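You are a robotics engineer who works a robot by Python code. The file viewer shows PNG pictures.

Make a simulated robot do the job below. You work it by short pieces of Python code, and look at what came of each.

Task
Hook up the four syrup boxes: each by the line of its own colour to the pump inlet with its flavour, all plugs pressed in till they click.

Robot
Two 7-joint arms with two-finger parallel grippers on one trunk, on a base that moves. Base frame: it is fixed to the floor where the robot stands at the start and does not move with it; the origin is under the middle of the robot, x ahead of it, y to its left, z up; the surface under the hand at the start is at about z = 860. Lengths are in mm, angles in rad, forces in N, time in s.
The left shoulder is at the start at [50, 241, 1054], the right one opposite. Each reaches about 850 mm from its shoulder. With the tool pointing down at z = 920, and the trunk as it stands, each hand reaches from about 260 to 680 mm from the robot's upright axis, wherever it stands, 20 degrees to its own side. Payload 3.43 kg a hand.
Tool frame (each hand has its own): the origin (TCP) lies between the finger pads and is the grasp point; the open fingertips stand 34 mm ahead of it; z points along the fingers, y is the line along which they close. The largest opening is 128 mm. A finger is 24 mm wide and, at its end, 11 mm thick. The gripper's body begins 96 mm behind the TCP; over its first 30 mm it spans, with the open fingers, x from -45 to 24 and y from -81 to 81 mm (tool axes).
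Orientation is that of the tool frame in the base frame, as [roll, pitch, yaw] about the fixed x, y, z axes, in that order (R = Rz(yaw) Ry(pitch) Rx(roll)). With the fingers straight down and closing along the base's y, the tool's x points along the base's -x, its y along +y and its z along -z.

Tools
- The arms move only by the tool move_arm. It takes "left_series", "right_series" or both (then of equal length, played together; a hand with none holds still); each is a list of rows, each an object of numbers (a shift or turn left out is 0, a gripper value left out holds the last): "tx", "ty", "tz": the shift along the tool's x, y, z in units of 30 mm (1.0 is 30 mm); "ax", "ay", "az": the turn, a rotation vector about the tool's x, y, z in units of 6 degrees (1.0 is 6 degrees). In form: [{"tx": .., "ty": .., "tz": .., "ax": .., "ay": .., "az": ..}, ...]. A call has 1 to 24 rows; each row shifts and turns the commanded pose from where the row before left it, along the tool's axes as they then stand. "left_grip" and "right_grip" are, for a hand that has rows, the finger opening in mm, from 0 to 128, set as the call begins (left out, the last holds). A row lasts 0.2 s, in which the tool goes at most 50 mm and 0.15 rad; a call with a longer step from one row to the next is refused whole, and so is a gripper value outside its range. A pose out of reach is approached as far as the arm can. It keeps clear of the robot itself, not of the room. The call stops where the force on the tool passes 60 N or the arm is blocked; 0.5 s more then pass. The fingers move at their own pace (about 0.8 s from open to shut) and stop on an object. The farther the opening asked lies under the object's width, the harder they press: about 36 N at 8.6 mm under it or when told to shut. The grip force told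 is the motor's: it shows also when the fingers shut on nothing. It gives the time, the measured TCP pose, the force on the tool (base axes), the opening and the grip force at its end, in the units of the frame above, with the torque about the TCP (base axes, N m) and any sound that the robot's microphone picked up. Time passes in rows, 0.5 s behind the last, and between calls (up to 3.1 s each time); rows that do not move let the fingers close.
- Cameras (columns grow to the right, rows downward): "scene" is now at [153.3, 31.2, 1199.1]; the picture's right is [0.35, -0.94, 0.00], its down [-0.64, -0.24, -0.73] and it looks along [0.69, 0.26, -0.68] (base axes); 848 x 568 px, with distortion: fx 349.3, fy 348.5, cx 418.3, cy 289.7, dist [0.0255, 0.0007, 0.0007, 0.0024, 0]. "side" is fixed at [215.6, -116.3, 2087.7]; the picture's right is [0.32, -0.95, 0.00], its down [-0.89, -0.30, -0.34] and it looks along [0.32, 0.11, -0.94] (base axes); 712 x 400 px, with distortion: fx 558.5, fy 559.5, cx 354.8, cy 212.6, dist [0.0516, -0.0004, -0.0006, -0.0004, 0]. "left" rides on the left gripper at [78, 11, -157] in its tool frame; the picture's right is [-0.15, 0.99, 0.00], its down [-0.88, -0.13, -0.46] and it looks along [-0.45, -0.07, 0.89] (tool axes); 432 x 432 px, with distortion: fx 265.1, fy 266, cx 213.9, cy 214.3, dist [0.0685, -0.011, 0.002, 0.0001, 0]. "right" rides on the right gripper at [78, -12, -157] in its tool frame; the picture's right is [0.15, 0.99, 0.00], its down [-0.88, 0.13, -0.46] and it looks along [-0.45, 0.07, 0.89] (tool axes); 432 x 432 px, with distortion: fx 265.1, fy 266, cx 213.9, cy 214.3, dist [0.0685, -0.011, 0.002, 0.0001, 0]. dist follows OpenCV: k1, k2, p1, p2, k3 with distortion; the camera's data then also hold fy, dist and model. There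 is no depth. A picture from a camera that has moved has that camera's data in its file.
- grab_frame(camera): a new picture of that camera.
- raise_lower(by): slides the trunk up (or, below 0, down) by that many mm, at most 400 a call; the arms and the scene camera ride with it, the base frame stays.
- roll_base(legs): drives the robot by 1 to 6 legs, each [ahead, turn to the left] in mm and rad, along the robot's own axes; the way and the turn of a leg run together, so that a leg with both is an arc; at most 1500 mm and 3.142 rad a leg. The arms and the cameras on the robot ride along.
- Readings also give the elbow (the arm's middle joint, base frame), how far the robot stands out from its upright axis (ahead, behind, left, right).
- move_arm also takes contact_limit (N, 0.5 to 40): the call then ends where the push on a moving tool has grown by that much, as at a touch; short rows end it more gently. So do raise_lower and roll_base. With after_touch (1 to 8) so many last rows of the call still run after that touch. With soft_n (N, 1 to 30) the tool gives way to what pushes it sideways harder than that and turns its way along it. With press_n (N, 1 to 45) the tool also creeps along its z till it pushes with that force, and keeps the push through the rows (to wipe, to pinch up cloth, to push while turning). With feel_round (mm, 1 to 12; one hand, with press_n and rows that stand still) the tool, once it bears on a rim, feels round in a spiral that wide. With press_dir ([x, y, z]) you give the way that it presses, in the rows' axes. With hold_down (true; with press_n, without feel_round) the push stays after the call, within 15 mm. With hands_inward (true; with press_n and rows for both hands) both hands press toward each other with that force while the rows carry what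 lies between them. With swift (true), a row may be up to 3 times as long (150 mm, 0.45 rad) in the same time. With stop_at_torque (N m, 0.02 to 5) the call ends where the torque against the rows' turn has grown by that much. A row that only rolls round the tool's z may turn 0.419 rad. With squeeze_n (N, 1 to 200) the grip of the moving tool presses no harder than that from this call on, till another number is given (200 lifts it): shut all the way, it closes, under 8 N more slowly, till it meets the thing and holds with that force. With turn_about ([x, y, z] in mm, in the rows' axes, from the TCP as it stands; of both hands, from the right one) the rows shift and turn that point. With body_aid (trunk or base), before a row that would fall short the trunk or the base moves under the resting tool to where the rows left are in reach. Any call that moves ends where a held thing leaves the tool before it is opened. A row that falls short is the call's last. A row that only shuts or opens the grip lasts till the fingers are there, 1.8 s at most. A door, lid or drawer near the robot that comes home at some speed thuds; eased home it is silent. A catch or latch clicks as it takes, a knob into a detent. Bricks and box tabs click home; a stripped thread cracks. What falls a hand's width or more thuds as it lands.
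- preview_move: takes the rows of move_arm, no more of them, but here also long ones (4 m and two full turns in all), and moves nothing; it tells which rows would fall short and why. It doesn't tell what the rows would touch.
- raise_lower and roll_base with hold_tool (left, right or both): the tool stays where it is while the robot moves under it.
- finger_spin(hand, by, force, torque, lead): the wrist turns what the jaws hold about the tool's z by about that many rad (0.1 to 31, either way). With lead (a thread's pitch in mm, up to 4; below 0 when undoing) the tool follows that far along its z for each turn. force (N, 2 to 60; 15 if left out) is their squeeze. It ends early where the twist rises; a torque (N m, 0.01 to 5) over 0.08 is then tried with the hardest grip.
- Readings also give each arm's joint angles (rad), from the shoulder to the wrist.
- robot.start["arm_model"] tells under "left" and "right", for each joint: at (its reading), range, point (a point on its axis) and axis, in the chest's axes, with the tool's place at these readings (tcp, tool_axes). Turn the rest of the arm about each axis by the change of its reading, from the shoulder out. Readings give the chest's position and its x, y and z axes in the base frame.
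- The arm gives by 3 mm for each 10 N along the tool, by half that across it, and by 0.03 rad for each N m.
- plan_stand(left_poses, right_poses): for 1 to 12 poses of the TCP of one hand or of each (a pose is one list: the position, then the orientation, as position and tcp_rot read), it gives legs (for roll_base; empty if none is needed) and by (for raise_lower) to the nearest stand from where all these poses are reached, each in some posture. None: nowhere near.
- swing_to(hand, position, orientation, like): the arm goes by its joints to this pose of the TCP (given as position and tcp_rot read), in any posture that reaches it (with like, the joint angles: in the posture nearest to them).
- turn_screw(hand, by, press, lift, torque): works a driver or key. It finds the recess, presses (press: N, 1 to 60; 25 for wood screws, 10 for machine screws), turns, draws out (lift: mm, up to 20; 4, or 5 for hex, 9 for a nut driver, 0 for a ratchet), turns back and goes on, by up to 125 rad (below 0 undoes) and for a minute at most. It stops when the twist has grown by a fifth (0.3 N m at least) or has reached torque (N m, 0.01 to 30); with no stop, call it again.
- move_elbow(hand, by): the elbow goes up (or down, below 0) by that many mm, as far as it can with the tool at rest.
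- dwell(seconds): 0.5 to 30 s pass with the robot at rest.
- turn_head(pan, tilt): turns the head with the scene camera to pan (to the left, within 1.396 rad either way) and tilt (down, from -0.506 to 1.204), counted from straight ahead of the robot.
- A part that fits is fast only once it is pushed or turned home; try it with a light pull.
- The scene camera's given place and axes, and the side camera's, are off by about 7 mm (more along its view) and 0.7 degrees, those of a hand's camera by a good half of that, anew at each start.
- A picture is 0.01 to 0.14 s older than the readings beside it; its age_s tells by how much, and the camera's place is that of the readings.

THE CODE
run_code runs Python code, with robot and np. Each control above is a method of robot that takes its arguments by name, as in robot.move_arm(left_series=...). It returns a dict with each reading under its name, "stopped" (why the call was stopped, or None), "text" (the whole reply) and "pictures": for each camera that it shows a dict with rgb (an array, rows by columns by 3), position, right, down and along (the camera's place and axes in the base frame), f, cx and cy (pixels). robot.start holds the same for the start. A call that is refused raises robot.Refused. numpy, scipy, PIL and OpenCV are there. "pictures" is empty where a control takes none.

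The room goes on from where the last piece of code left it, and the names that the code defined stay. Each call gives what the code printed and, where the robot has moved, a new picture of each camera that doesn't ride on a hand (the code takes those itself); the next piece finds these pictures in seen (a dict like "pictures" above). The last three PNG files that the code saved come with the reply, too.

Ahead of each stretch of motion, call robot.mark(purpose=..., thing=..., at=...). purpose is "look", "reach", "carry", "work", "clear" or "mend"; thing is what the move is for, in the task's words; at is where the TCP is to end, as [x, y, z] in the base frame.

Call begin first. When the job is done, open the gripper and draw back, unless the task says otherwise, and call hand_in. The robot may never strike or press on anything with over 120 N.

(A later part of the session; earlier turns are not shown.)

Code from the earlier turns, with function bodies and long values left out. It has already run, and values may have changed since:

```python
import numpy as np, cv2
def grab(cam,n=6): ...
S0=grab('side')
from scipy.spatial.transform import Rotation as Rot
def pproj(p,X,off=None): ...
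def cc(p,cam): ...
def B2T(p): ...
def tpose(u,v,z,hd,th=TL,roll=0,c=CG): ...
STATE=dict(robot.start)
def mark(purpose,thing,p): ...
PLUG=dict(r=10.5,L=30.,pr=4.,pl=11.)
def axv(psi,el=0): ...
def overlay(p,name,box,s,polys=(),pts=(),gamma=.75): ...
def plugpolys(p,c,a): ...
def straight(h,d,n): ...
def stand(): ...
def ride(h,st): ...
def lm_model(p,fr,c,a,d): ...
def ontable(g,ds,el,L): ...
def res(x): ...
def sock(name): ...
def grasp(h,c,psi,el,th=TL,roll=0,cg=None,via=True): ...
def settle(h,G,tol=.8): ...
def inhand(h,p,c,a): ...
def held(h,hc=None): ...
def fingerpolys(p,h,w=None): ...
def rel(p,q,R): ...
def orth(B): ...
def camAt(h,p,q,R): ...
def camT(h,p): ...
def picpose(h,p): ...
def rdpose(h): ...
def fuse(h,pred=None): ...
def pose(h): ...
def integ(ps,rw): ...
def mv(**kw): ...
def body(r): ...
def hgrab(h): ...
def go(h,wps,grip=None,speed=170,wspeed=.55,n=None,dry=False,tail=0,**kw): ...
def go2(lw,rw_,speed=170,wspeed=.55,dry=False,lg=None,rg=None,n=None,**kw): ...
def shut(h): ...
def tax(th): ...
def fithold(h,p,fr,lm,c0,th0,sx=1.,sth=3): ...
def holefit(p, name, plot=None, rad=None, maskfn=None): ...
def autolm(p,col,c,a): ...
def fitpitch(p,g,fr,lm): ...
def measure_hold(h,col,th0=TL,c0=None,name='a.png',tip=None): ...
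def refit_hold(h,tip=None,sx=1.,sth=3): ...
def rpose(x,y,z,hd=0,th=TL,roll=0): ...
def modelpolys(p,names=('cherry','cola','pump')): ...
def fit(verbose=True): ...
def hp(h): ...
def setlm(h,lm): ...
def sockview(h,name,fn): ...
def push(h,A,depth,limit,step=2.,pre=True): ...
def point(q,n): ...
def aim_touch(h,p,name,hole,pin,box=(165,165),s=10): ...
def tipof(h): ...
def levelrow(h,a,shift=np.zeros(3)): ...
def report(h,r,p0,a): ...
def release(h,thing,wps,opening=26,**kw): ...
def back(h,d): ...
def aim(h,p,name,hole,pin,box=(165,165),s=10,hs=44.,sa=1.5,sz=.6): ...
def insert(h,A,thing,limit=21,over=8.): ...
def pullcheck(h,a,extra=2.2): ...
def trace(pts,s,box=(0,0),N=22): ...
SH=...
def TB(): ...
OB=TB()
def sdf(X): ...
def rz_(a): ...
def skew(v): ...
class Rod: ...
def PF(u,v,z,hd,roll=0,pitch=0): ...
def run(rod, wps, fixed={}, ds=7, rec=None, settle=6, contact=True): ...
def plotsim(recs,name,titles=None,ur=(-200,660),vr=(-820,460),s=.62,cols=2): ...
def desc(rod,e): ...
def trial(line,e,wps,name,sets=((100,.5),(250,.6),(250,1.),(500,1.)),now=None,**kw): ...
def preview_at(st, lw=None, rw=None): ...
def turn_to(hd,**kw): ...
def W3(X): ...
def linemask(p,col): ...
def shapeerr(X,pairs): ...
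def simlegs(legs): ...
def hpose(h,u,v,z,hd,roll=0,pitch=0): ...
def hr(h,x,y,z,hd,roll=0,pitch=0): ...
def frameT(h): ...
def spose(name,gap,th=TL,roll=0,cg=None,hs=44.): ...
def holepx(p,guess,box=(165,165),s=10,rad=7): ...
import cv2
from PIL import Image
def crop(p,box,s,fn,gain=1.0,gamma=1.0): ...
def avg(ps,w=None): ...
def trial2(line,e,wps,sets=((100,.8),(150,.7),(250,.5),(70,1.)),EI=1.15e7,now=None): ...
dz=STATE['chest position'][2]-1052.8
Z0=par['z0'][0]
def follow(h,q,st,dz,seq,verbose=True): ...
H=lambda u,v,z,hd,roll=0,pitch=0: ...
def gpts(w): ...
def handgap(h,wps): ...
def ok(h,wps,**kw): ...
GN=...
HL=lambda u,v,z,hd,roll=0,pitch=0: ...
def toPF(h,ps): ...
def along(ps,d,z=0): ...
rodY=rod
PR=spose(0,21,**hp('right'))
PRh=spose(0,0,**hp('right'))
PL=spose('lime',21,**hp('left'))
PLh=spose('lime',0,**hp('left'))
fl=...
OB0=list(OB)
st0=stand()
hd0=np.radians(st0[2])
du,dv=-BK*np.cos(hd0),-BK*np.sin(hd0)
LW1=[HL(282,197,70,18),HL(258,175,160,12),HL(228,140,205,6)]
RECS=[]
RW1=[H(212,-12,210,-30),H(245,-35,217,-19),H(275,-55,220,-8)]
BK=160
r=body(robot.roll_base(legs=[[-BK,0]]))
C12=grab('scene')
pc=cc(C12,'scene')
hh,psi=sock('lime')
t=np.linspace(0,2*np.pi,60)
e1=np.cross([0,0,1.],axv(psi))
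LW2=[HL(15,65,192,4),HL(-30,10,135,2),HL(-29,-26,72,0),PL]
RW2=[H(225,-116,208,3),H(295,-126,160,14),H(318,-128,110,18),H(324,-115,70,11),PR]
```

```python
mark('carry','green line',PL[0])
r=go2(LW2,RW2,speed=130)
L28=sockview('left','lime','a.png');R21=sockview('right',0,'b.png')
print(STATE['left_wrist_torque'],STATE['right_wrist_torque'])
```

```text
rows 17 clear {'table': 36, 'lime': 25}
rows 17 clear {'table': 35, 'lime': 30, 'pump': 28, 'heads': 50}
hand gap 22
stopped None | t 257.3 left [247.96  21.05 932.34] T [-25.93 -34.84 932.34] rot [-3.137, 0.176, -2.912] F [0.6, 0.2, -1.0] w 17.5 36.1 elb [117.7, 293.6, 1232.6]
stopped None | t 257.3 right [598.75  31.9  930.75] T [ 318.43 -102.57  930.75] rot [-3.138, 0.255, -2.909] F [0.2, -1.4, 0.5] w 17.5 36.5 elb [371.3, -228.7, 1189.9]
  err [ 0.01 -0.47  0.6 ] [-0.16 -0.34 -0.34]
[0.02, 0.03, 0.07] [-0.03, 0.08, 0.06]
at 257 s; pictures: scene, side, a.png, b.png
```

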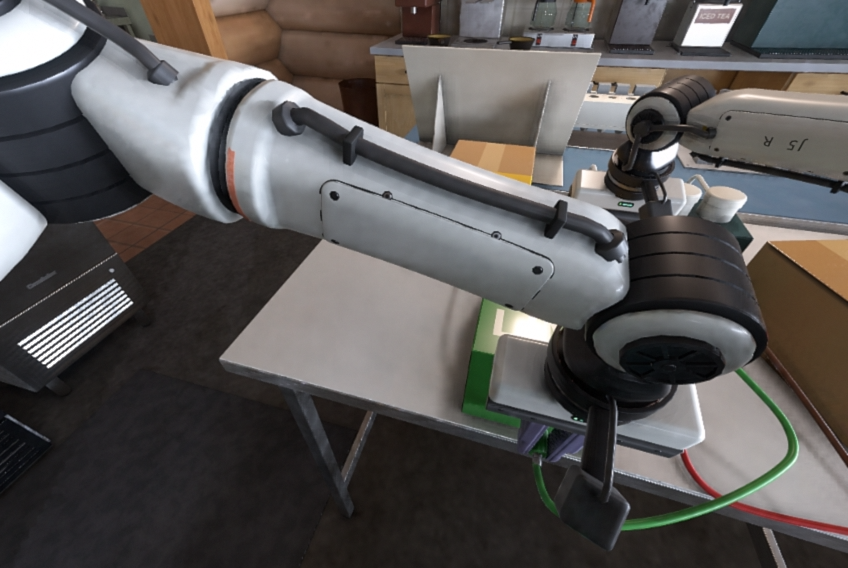

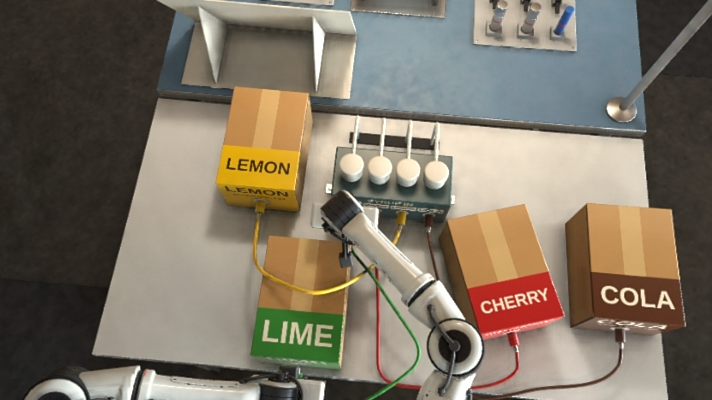

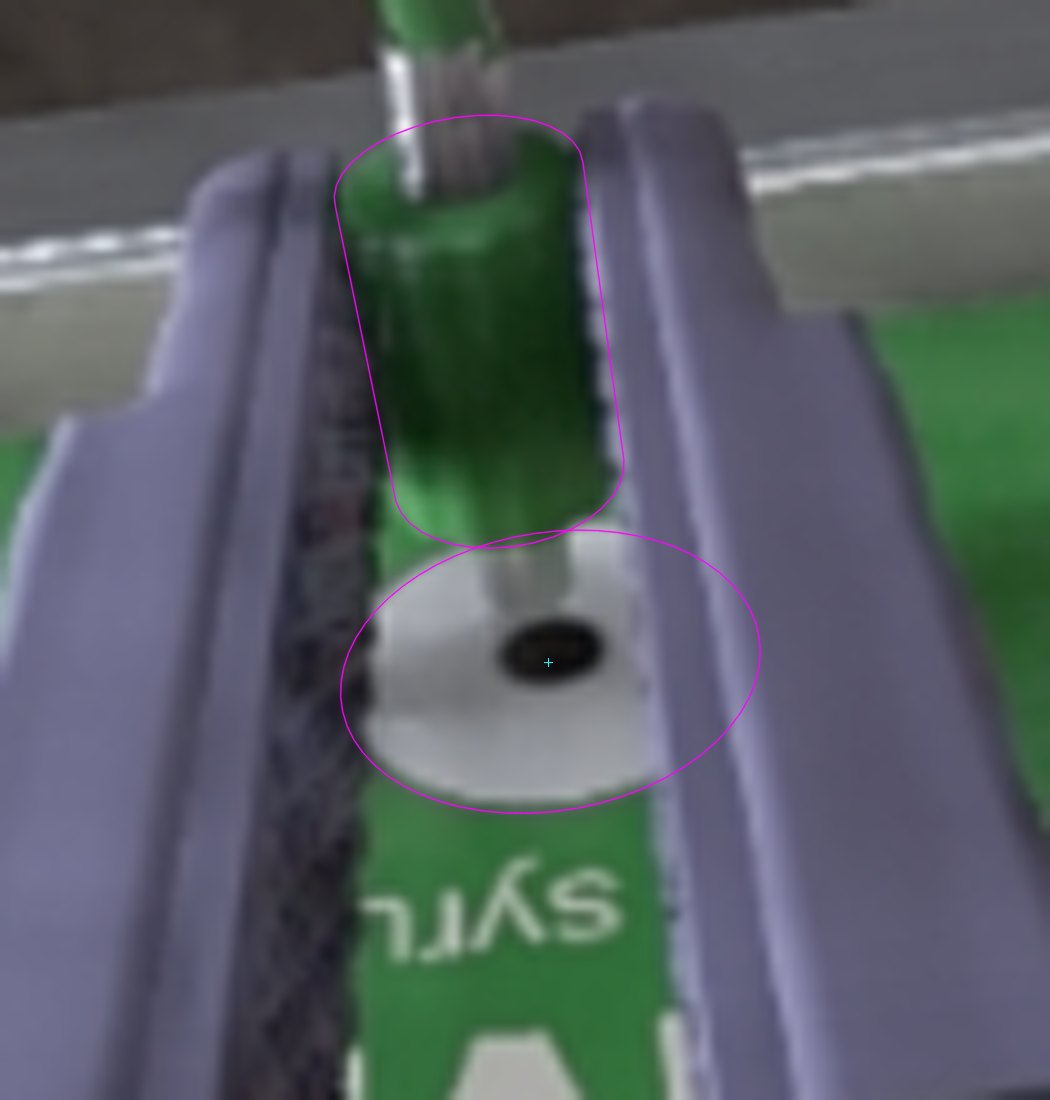

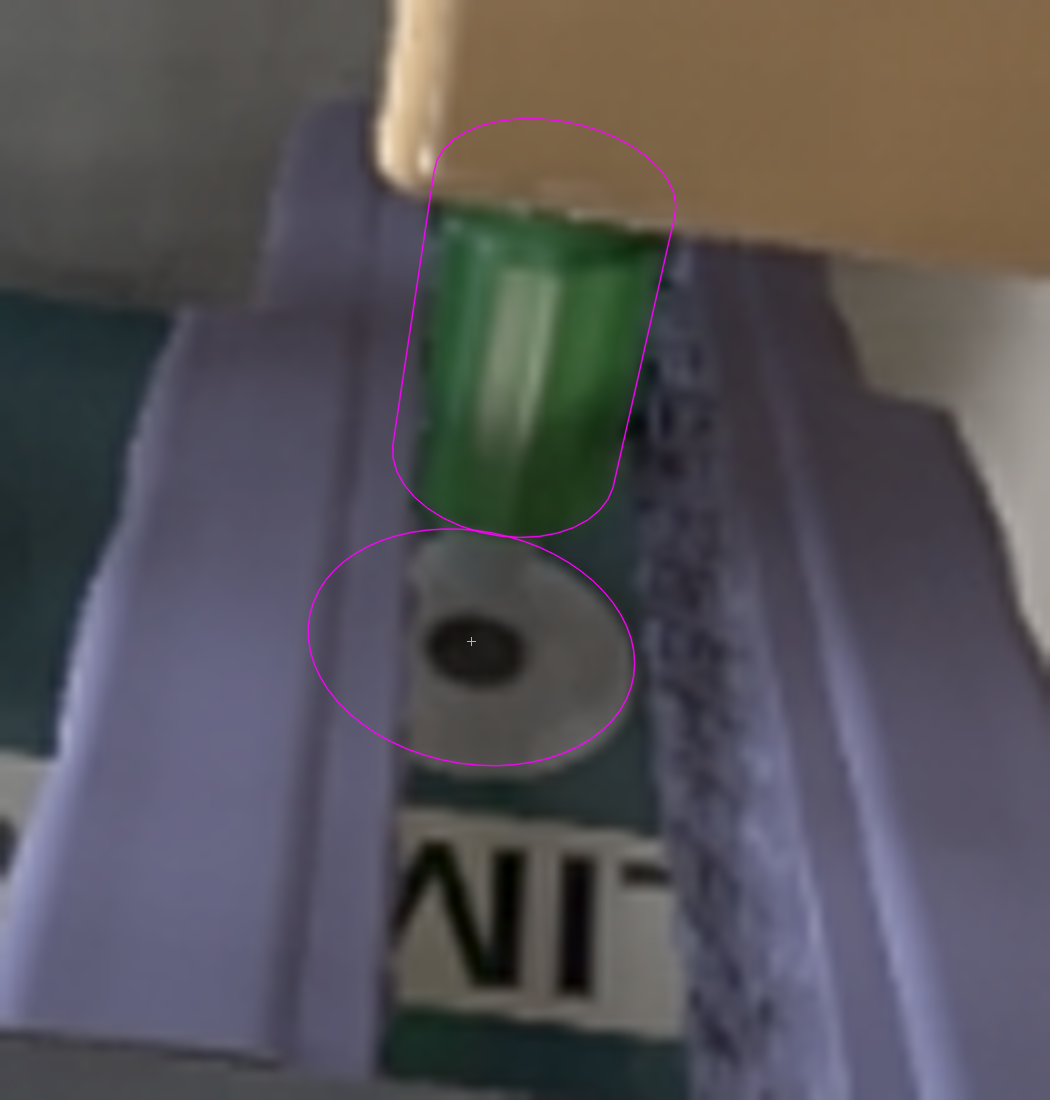

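```python
hR=holepx(R21,(475,651));print(hR)
AR=aim('right',R21,0,hR,(483,552))
r=insert('right',AR,'green line: plug into the lime inlet',limit=22)
R22=sockview('right',0,'a.png')
```

```text
(np.float64(476.487919265334), np.float64(650.6366203408141))
right 0 hole-model (axial,left,up) [0.7  0.52 0.11] pin lat -0.3 | tip->hole [7.43 1.02 0.46] axis err deg (yaw,pitch) [ 0.19 -0.01]
went 14.5 side [ 0.08 -0.34  0.33] F axial -14.1 F [-13.5, -4.2, 0.1] M [-0.12, 0.48, 0.06] axis [-0.22  0.96  0.02]
  > time: 260.6
  > heard: snap
at 261 s; pictures: scene, side, a.png
```

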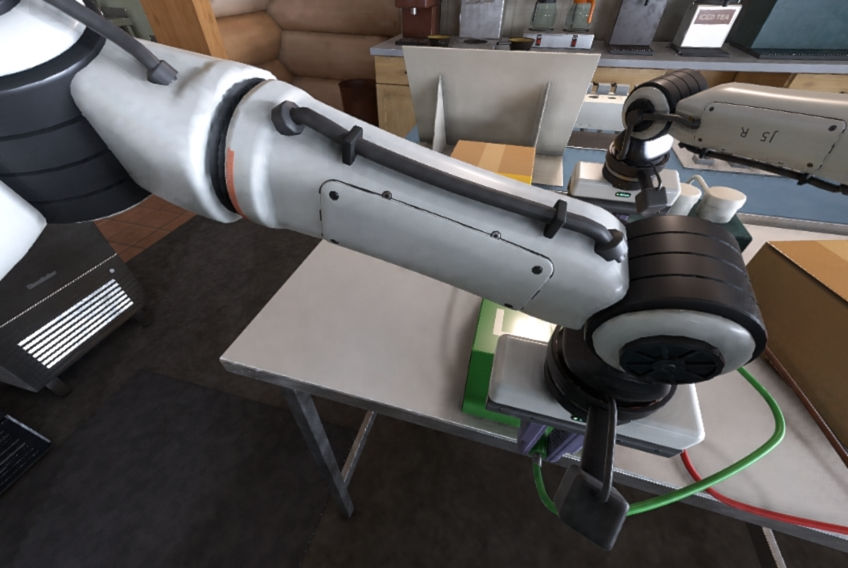

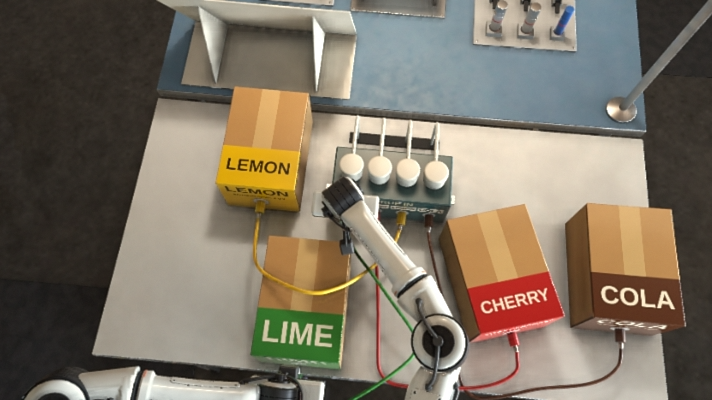

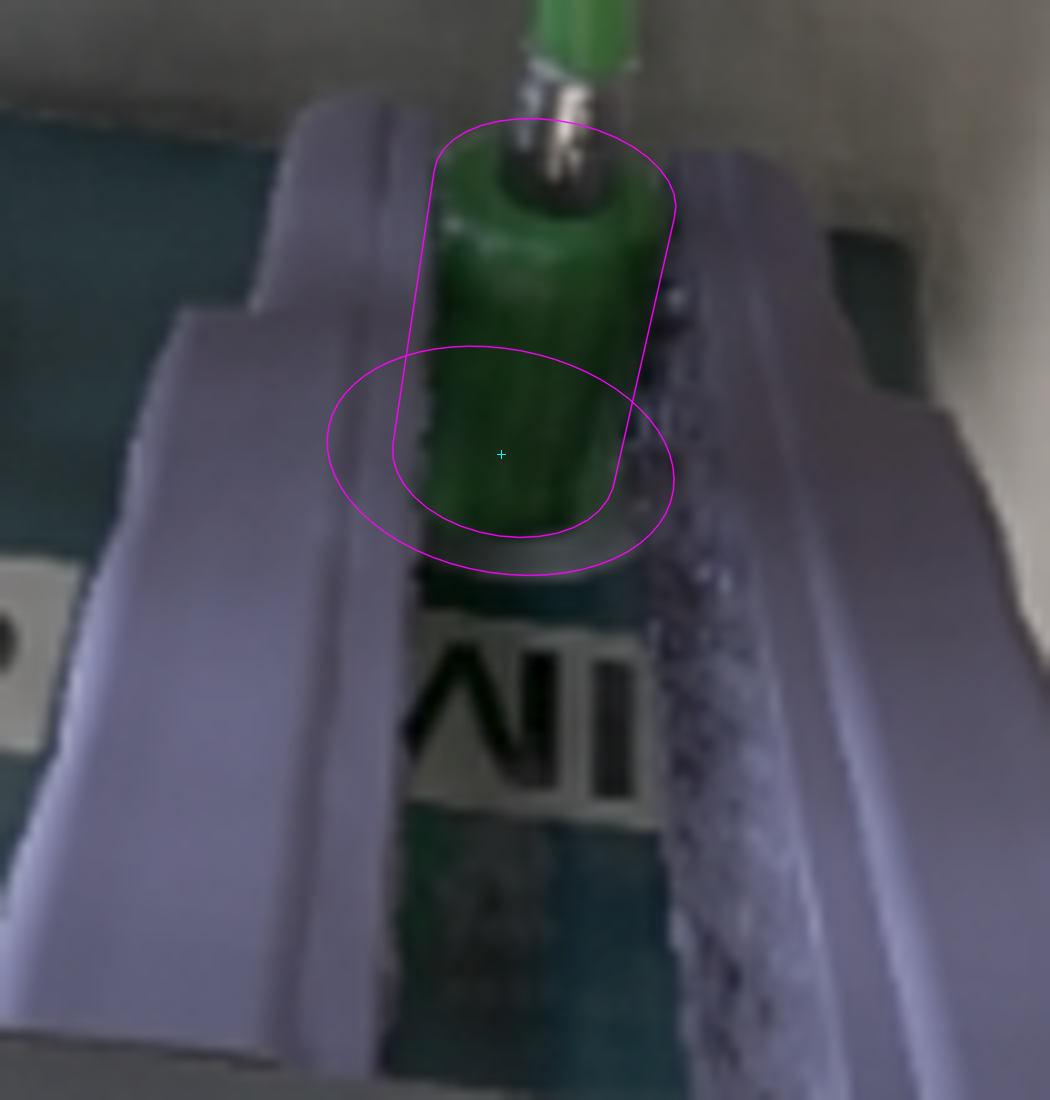

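```python
mark('work','green line: light pull on the plug in the lime inlet',pose('right')[0]-AR[2]*2)
r=pullcheck('right',AR[2],2.2)
Fp=np.array(STATE['right_ft_force'])@AR[2];assert Fp>1.5
p_,R_=pose('right')
wpr=[(p_-R_[:,2]*50,R_),tpose(305,-125,Z0+185,0),tpose(190,-260,Z0+290,0)]
assert ok('right',wpr,grip=30);print('gap',handgap('right',wpr))
r=release('right','green line',wpr,opening=30)
L28=sockview('left','lime','a.png');print(holepx(L28,(551,653)))
```

```text
went -0.9 side [-0.07  0.29 -0.19] F axial 2.1 F [1.9, 1.2, -0.2] M [-0.02, 0.1, 0.07] axis [ 0.01 -0.05  0.11]
  > time: 261.6
['right_mean force: [2.14, 0.53, -0.38]']
rows 14 clear {'table': 40, 'lime': 49, 'pump': 8, 'heads': 30}
every row is in reach
gap 166
open 29.6 [-0.5, 0.0, -0.5]
rows 14 clear {'table': 40, 'lime': 49, 'pump': 9, 'heads': 31}
stopped None | t 265.9 right [ 498.28 -152.71 1176.65] T [ 179.28 -260.09 1176.65] rot [3.141, 0.26, -2.918] F [1.3, -0.1, 0.3] w 29.6 0.1 elb [299.0, -384.3, 1255.8]
  err [-0.64 -0.24  1.  ] [ 0.03  0.08 -0.08]
(np.float64(547.7362016384621), np.float64(651.2882556957488))
at 266 s; pictures: scene, side, a.png
```

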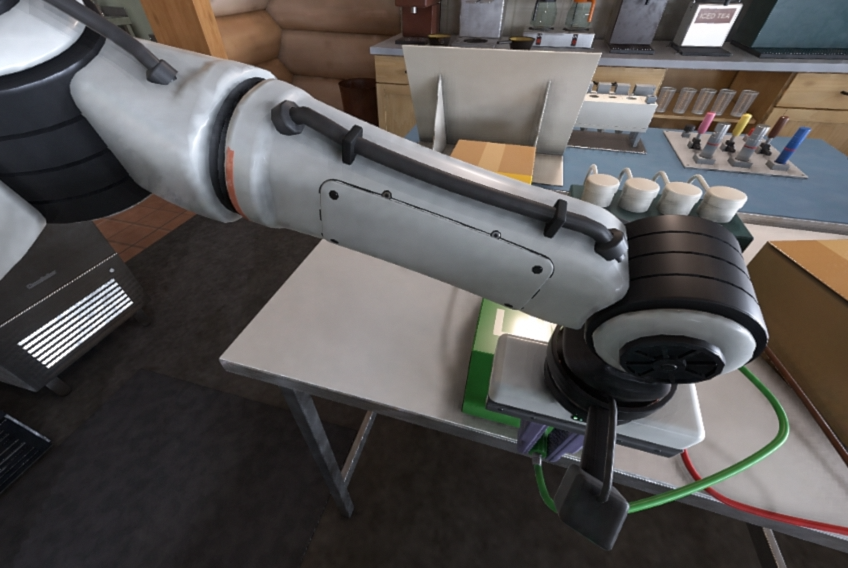

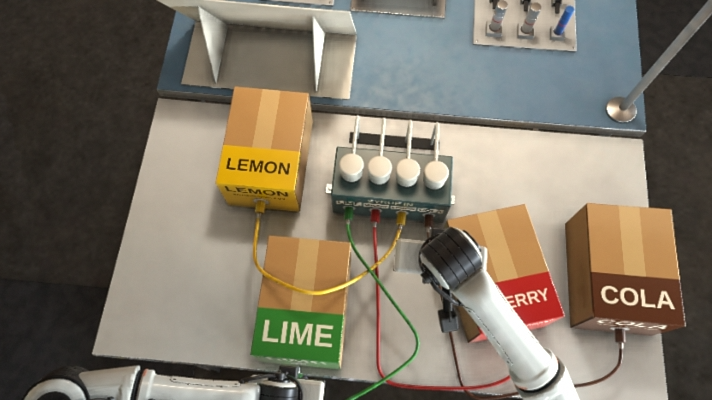

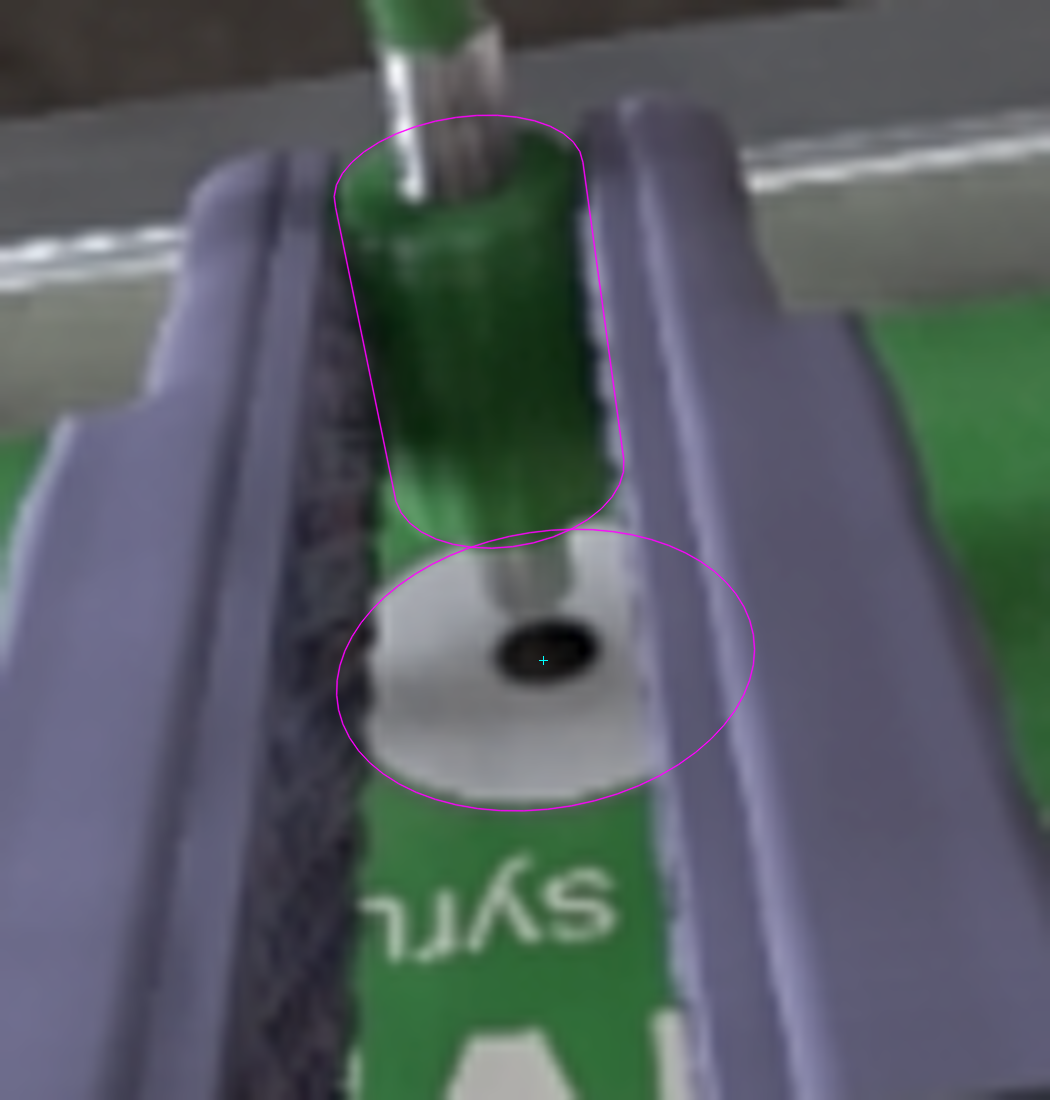

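```python
AL=aim('left',L28,'lime',(547.7,651.3),(530,585))
r=insert('left',AL,'green line: plug into the lime box',limit=22)
L29=sockview('left','lime','a.png')
```

```text
left lime hole-model (axial,left,up) [-1.29  0.53 -0.18] pin lat 0.3 | tip->hole [ 5.72  0.4  -1.45] axis err deg (yaw,pitch) [-0.15 -0.13]
went 14.2 side [ 0.23 -0.96  1.23] F axial -13.1 F [-13.4, -0.2, 8.0] M [0.06, 0.2, 0.12] axis [-0.1   0.42  0.08]
  > time: 269.5
  > heard: snap
at 269 s; pictures: scene, side, a.png
```

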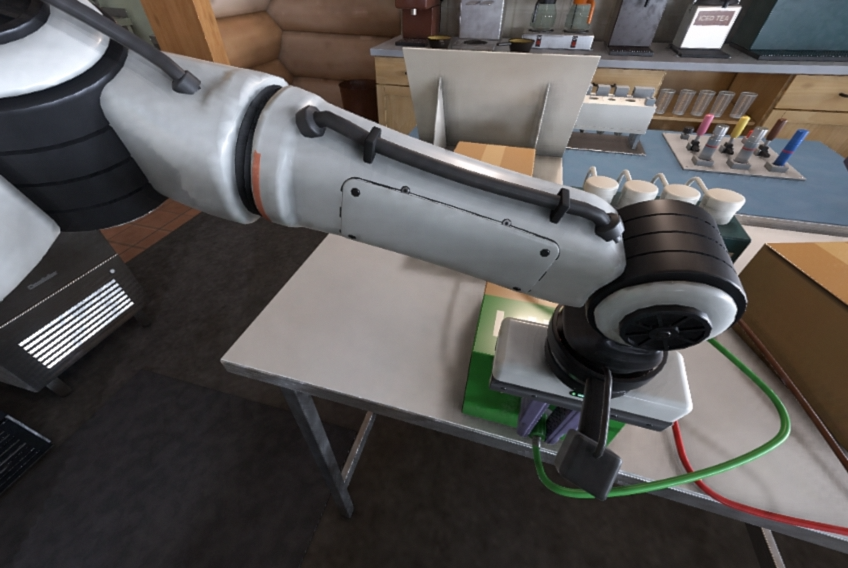

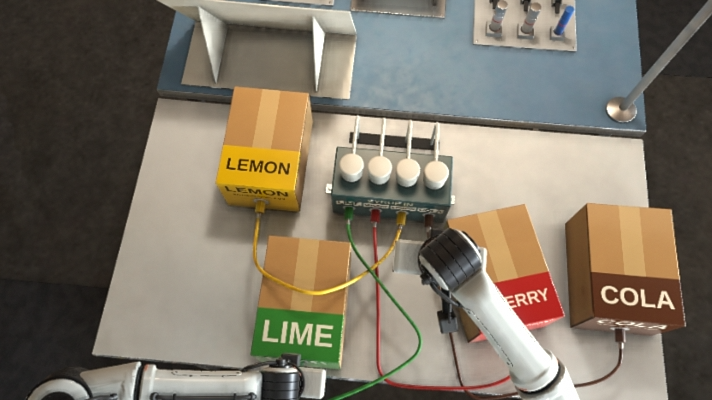

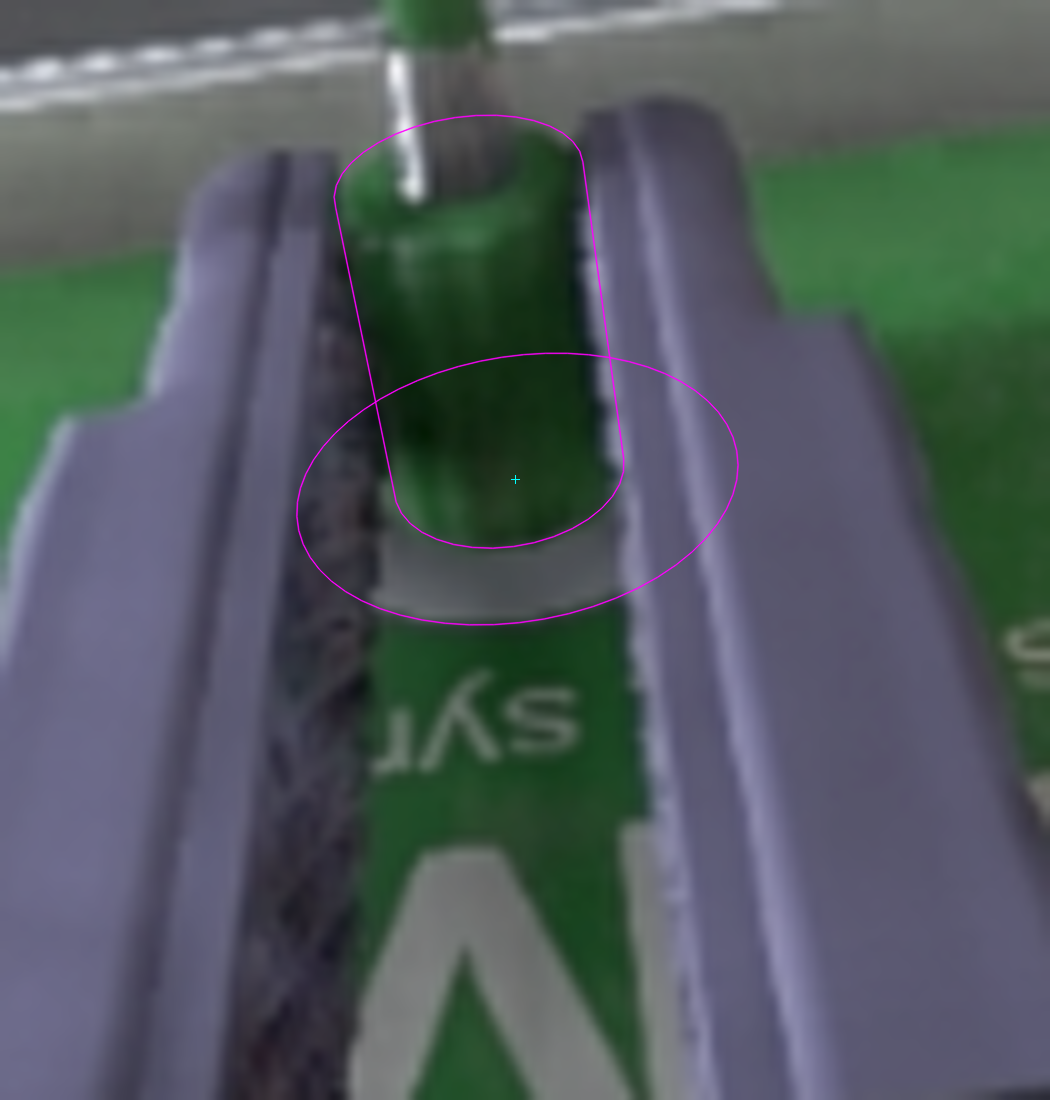

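```python
a=AL[2];mark('work','green line: light pull on the plug in the lime box',pose('left')[0]-a*2)
p0=pose('left')[0];d=13.1/2.05+2.4
r=mv(left_series=straight('left',-a*d+np.array([0,0,1.2]),3)+[{'tx':0}]*2);report('left',r,p0,a)
Fp=np.array(STATE['left_ft_force'])@a;assert Fp>1.5
p_,R_=pose('left')
wpl=[(p_-R_[:,2]*55,R_),tpose(-22,0,Z0+175,3,np.radians(10)),tpose(-10,260,Z0+260,14,np.radians(10))]
assert ok('left',wpl,grip=30)
r=release('left','green line',wpl,opening=30)
```

```text
went 0.1 side [-0.12  0.49 -0.81] F axial 3.0 F [2.9, 0.9, 1.2] M [0.02, -0.05, 0.09] axis [ 0.12 -0.49  0.22]
  > time: 270.5
rows 16 clear {'table': 41, 'lime': 6}
every row is in reach
open 29.5 [-1.1, -0.4, -0.7]
rows 16 clear {'table': 40, 'lime': 8}
stopped None | t 275.0 left [ 190.81  307.57 1147.04] T [ -17.67  257.21 1147.04] rot [3.138, 0.17, -2.673] F [-0.8, -0.8, 0.5] w 29.5 0.0 elb [-60.1, 469.0, 1277.0]
  err [ 0.06 -0.93  0.61] [-0.02  0.19 -0.02]
at 275 s; pictures: scene, side
```

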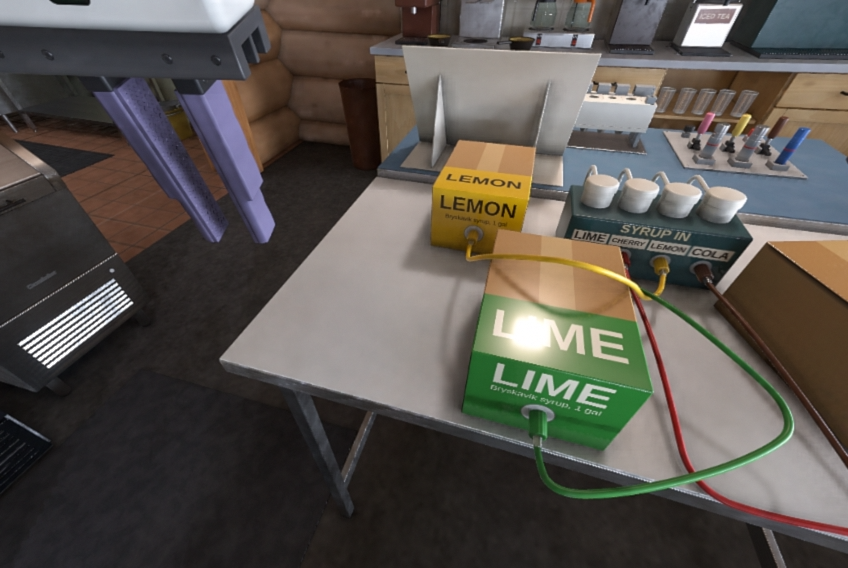

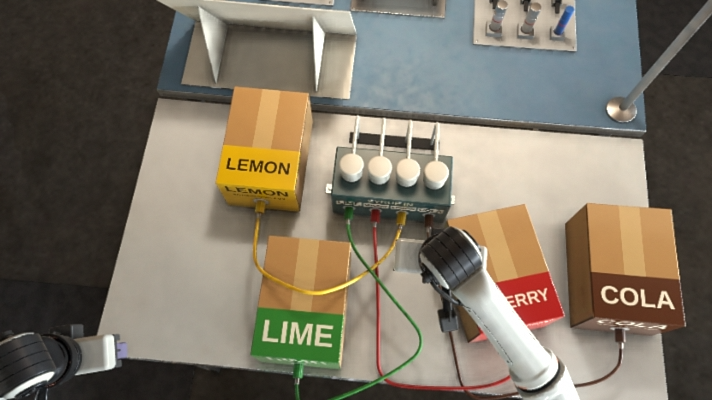

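```python
Sf=grab('side');Rf=hgrab('right');Cf=grab('scene')
pc=cc(Rf,'right');polys=[]
for i in range(4):
    hh,psi=sock(i);hh=hh.copy();hh[2]=Z0+44;polys+=plugpolys(pc,hh-axv(psi)*PLUG['L']/2,axv(psi))[::2]
uv=pproj(pc,np.array([sock(i)[0] for i in range(4)]));print(uv)
overlay(pc,'a.png',(0,0,432,432),2.6 if 0 else 3,polys,[])
pc=cc(Sf,'side');polys=[]
for n in[0,1,2,3,'lime','lemon','cherry','cola']:
    hh,psi=sock(n);hh=hh.copy();hh[2]=Z0+44;polys+=plugpolys(pc,hh-axv(psi)*PLUG['L']/2,axv(psi))[:1]
overlay(pc,'b.png',(200,140,700,400),3,polys,[])
D=np.abs(Sf['rgb'].astype(int)-S0['rgb'].astype(int)).max(2);Image.fromarray(cv2.resize(np.clip(D*3,0,255).astype(np.uint8),None,fx=2,fy=2)).save('c.png')
```

```text
[[287.47 199.  ]
 [257.26 194.96]
 [226.82 190.87]
 [196.   186.69]]
at 275 s; pictures: a.png, b.png, c.png
```

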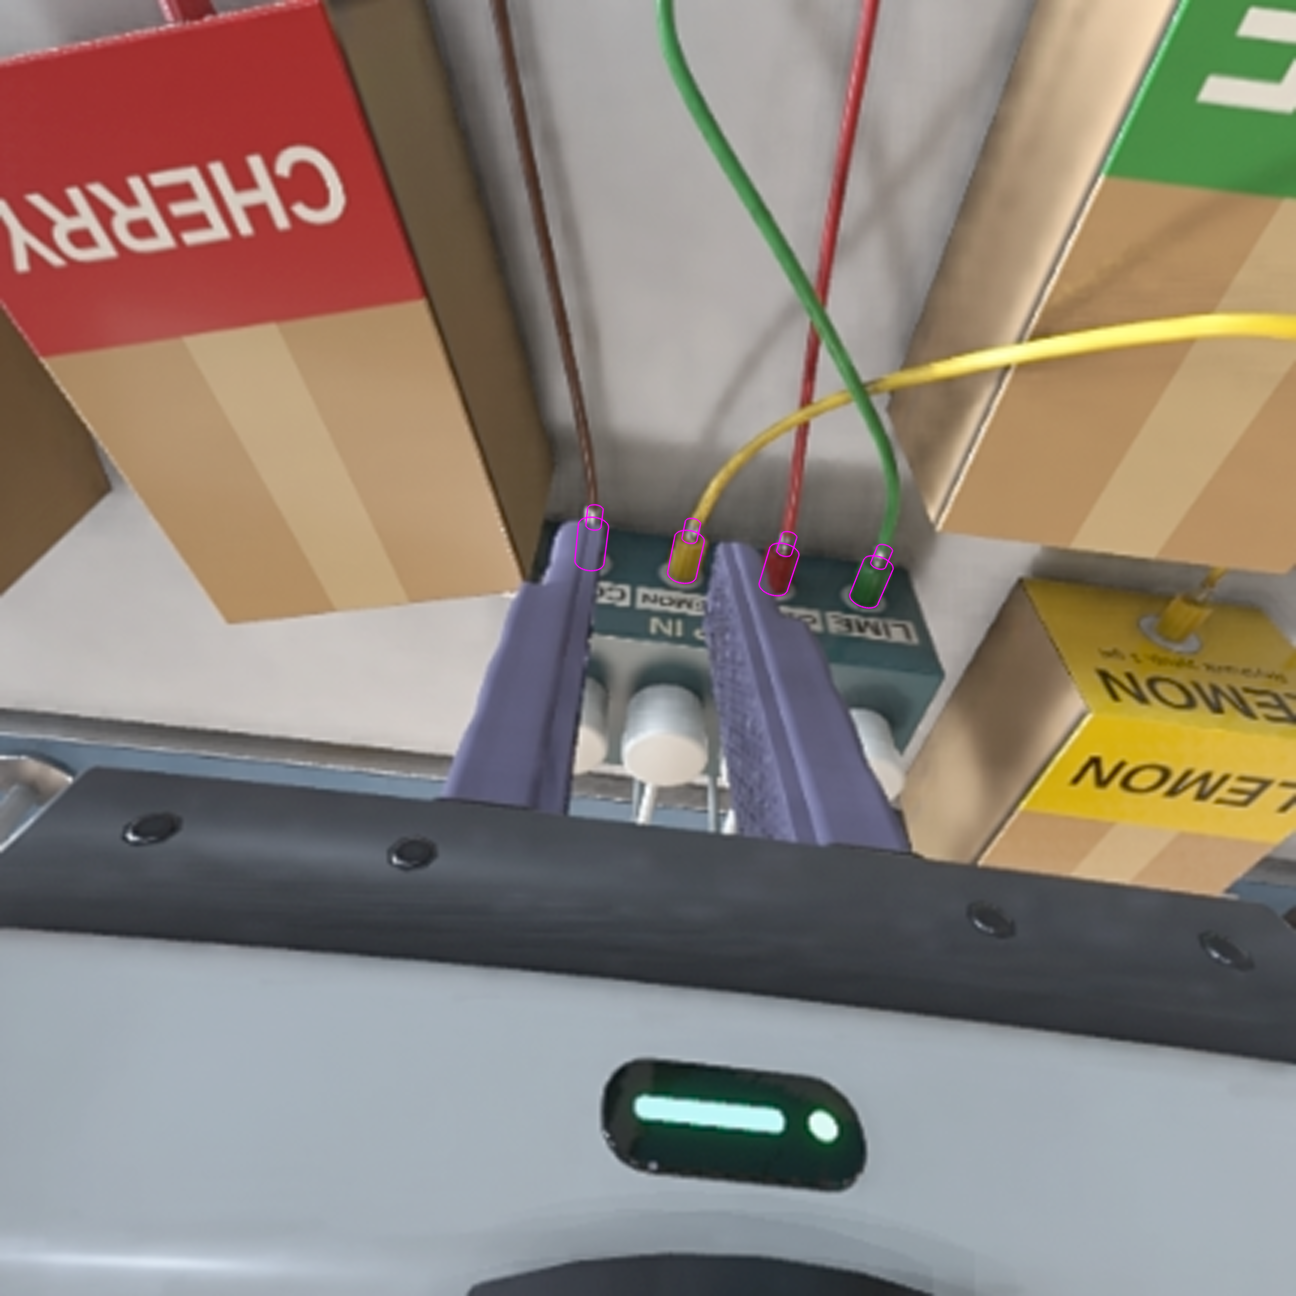

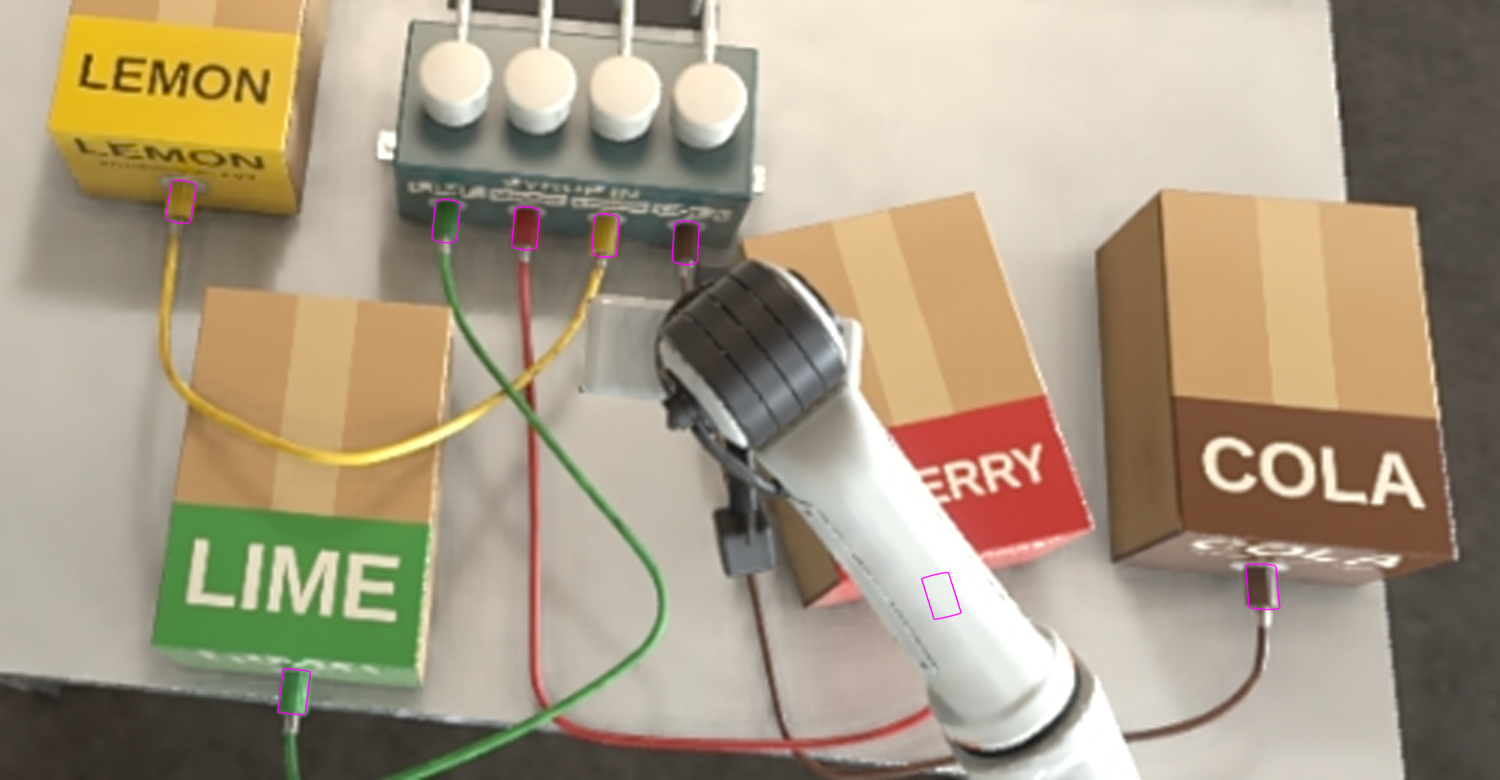

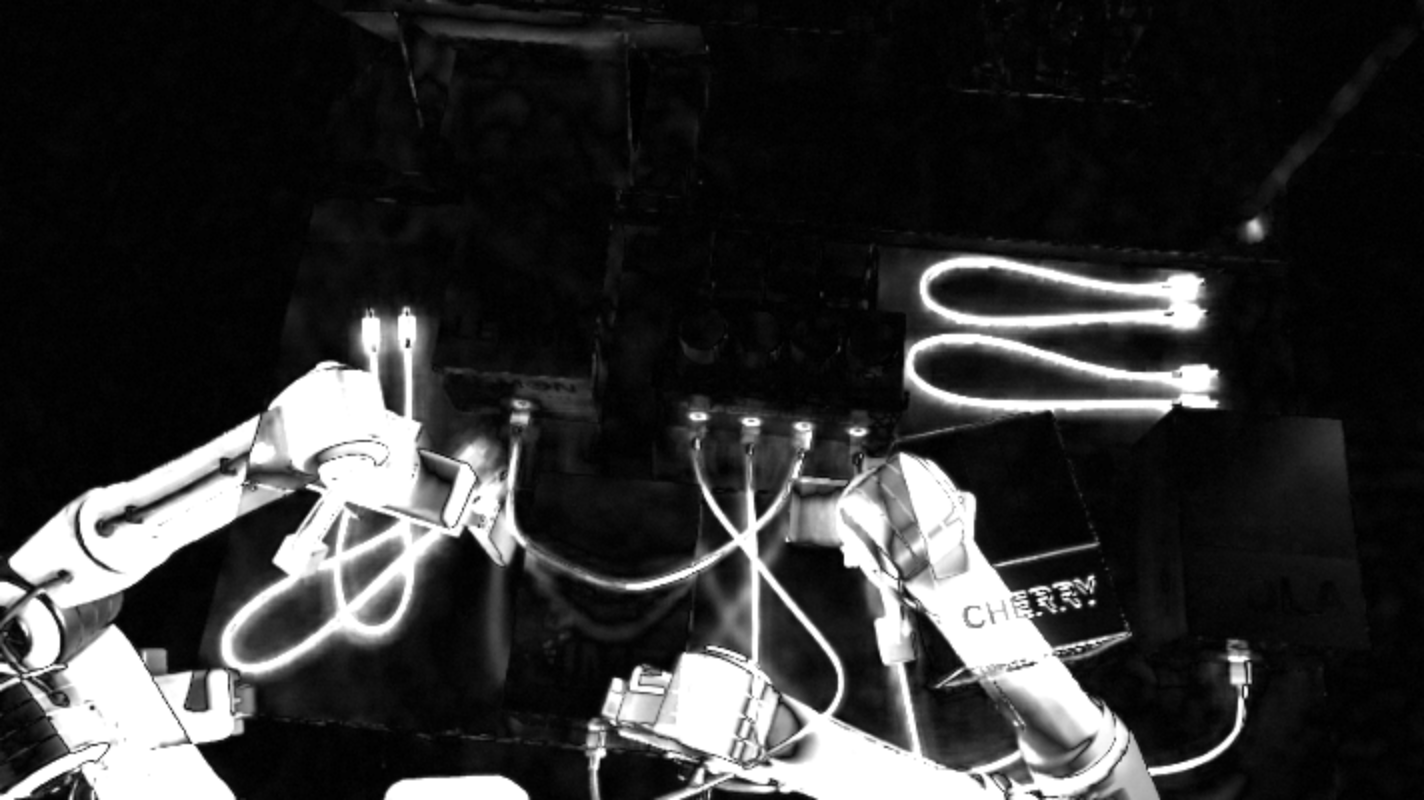

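Request:
hand_in()

```text
Handed in.
```

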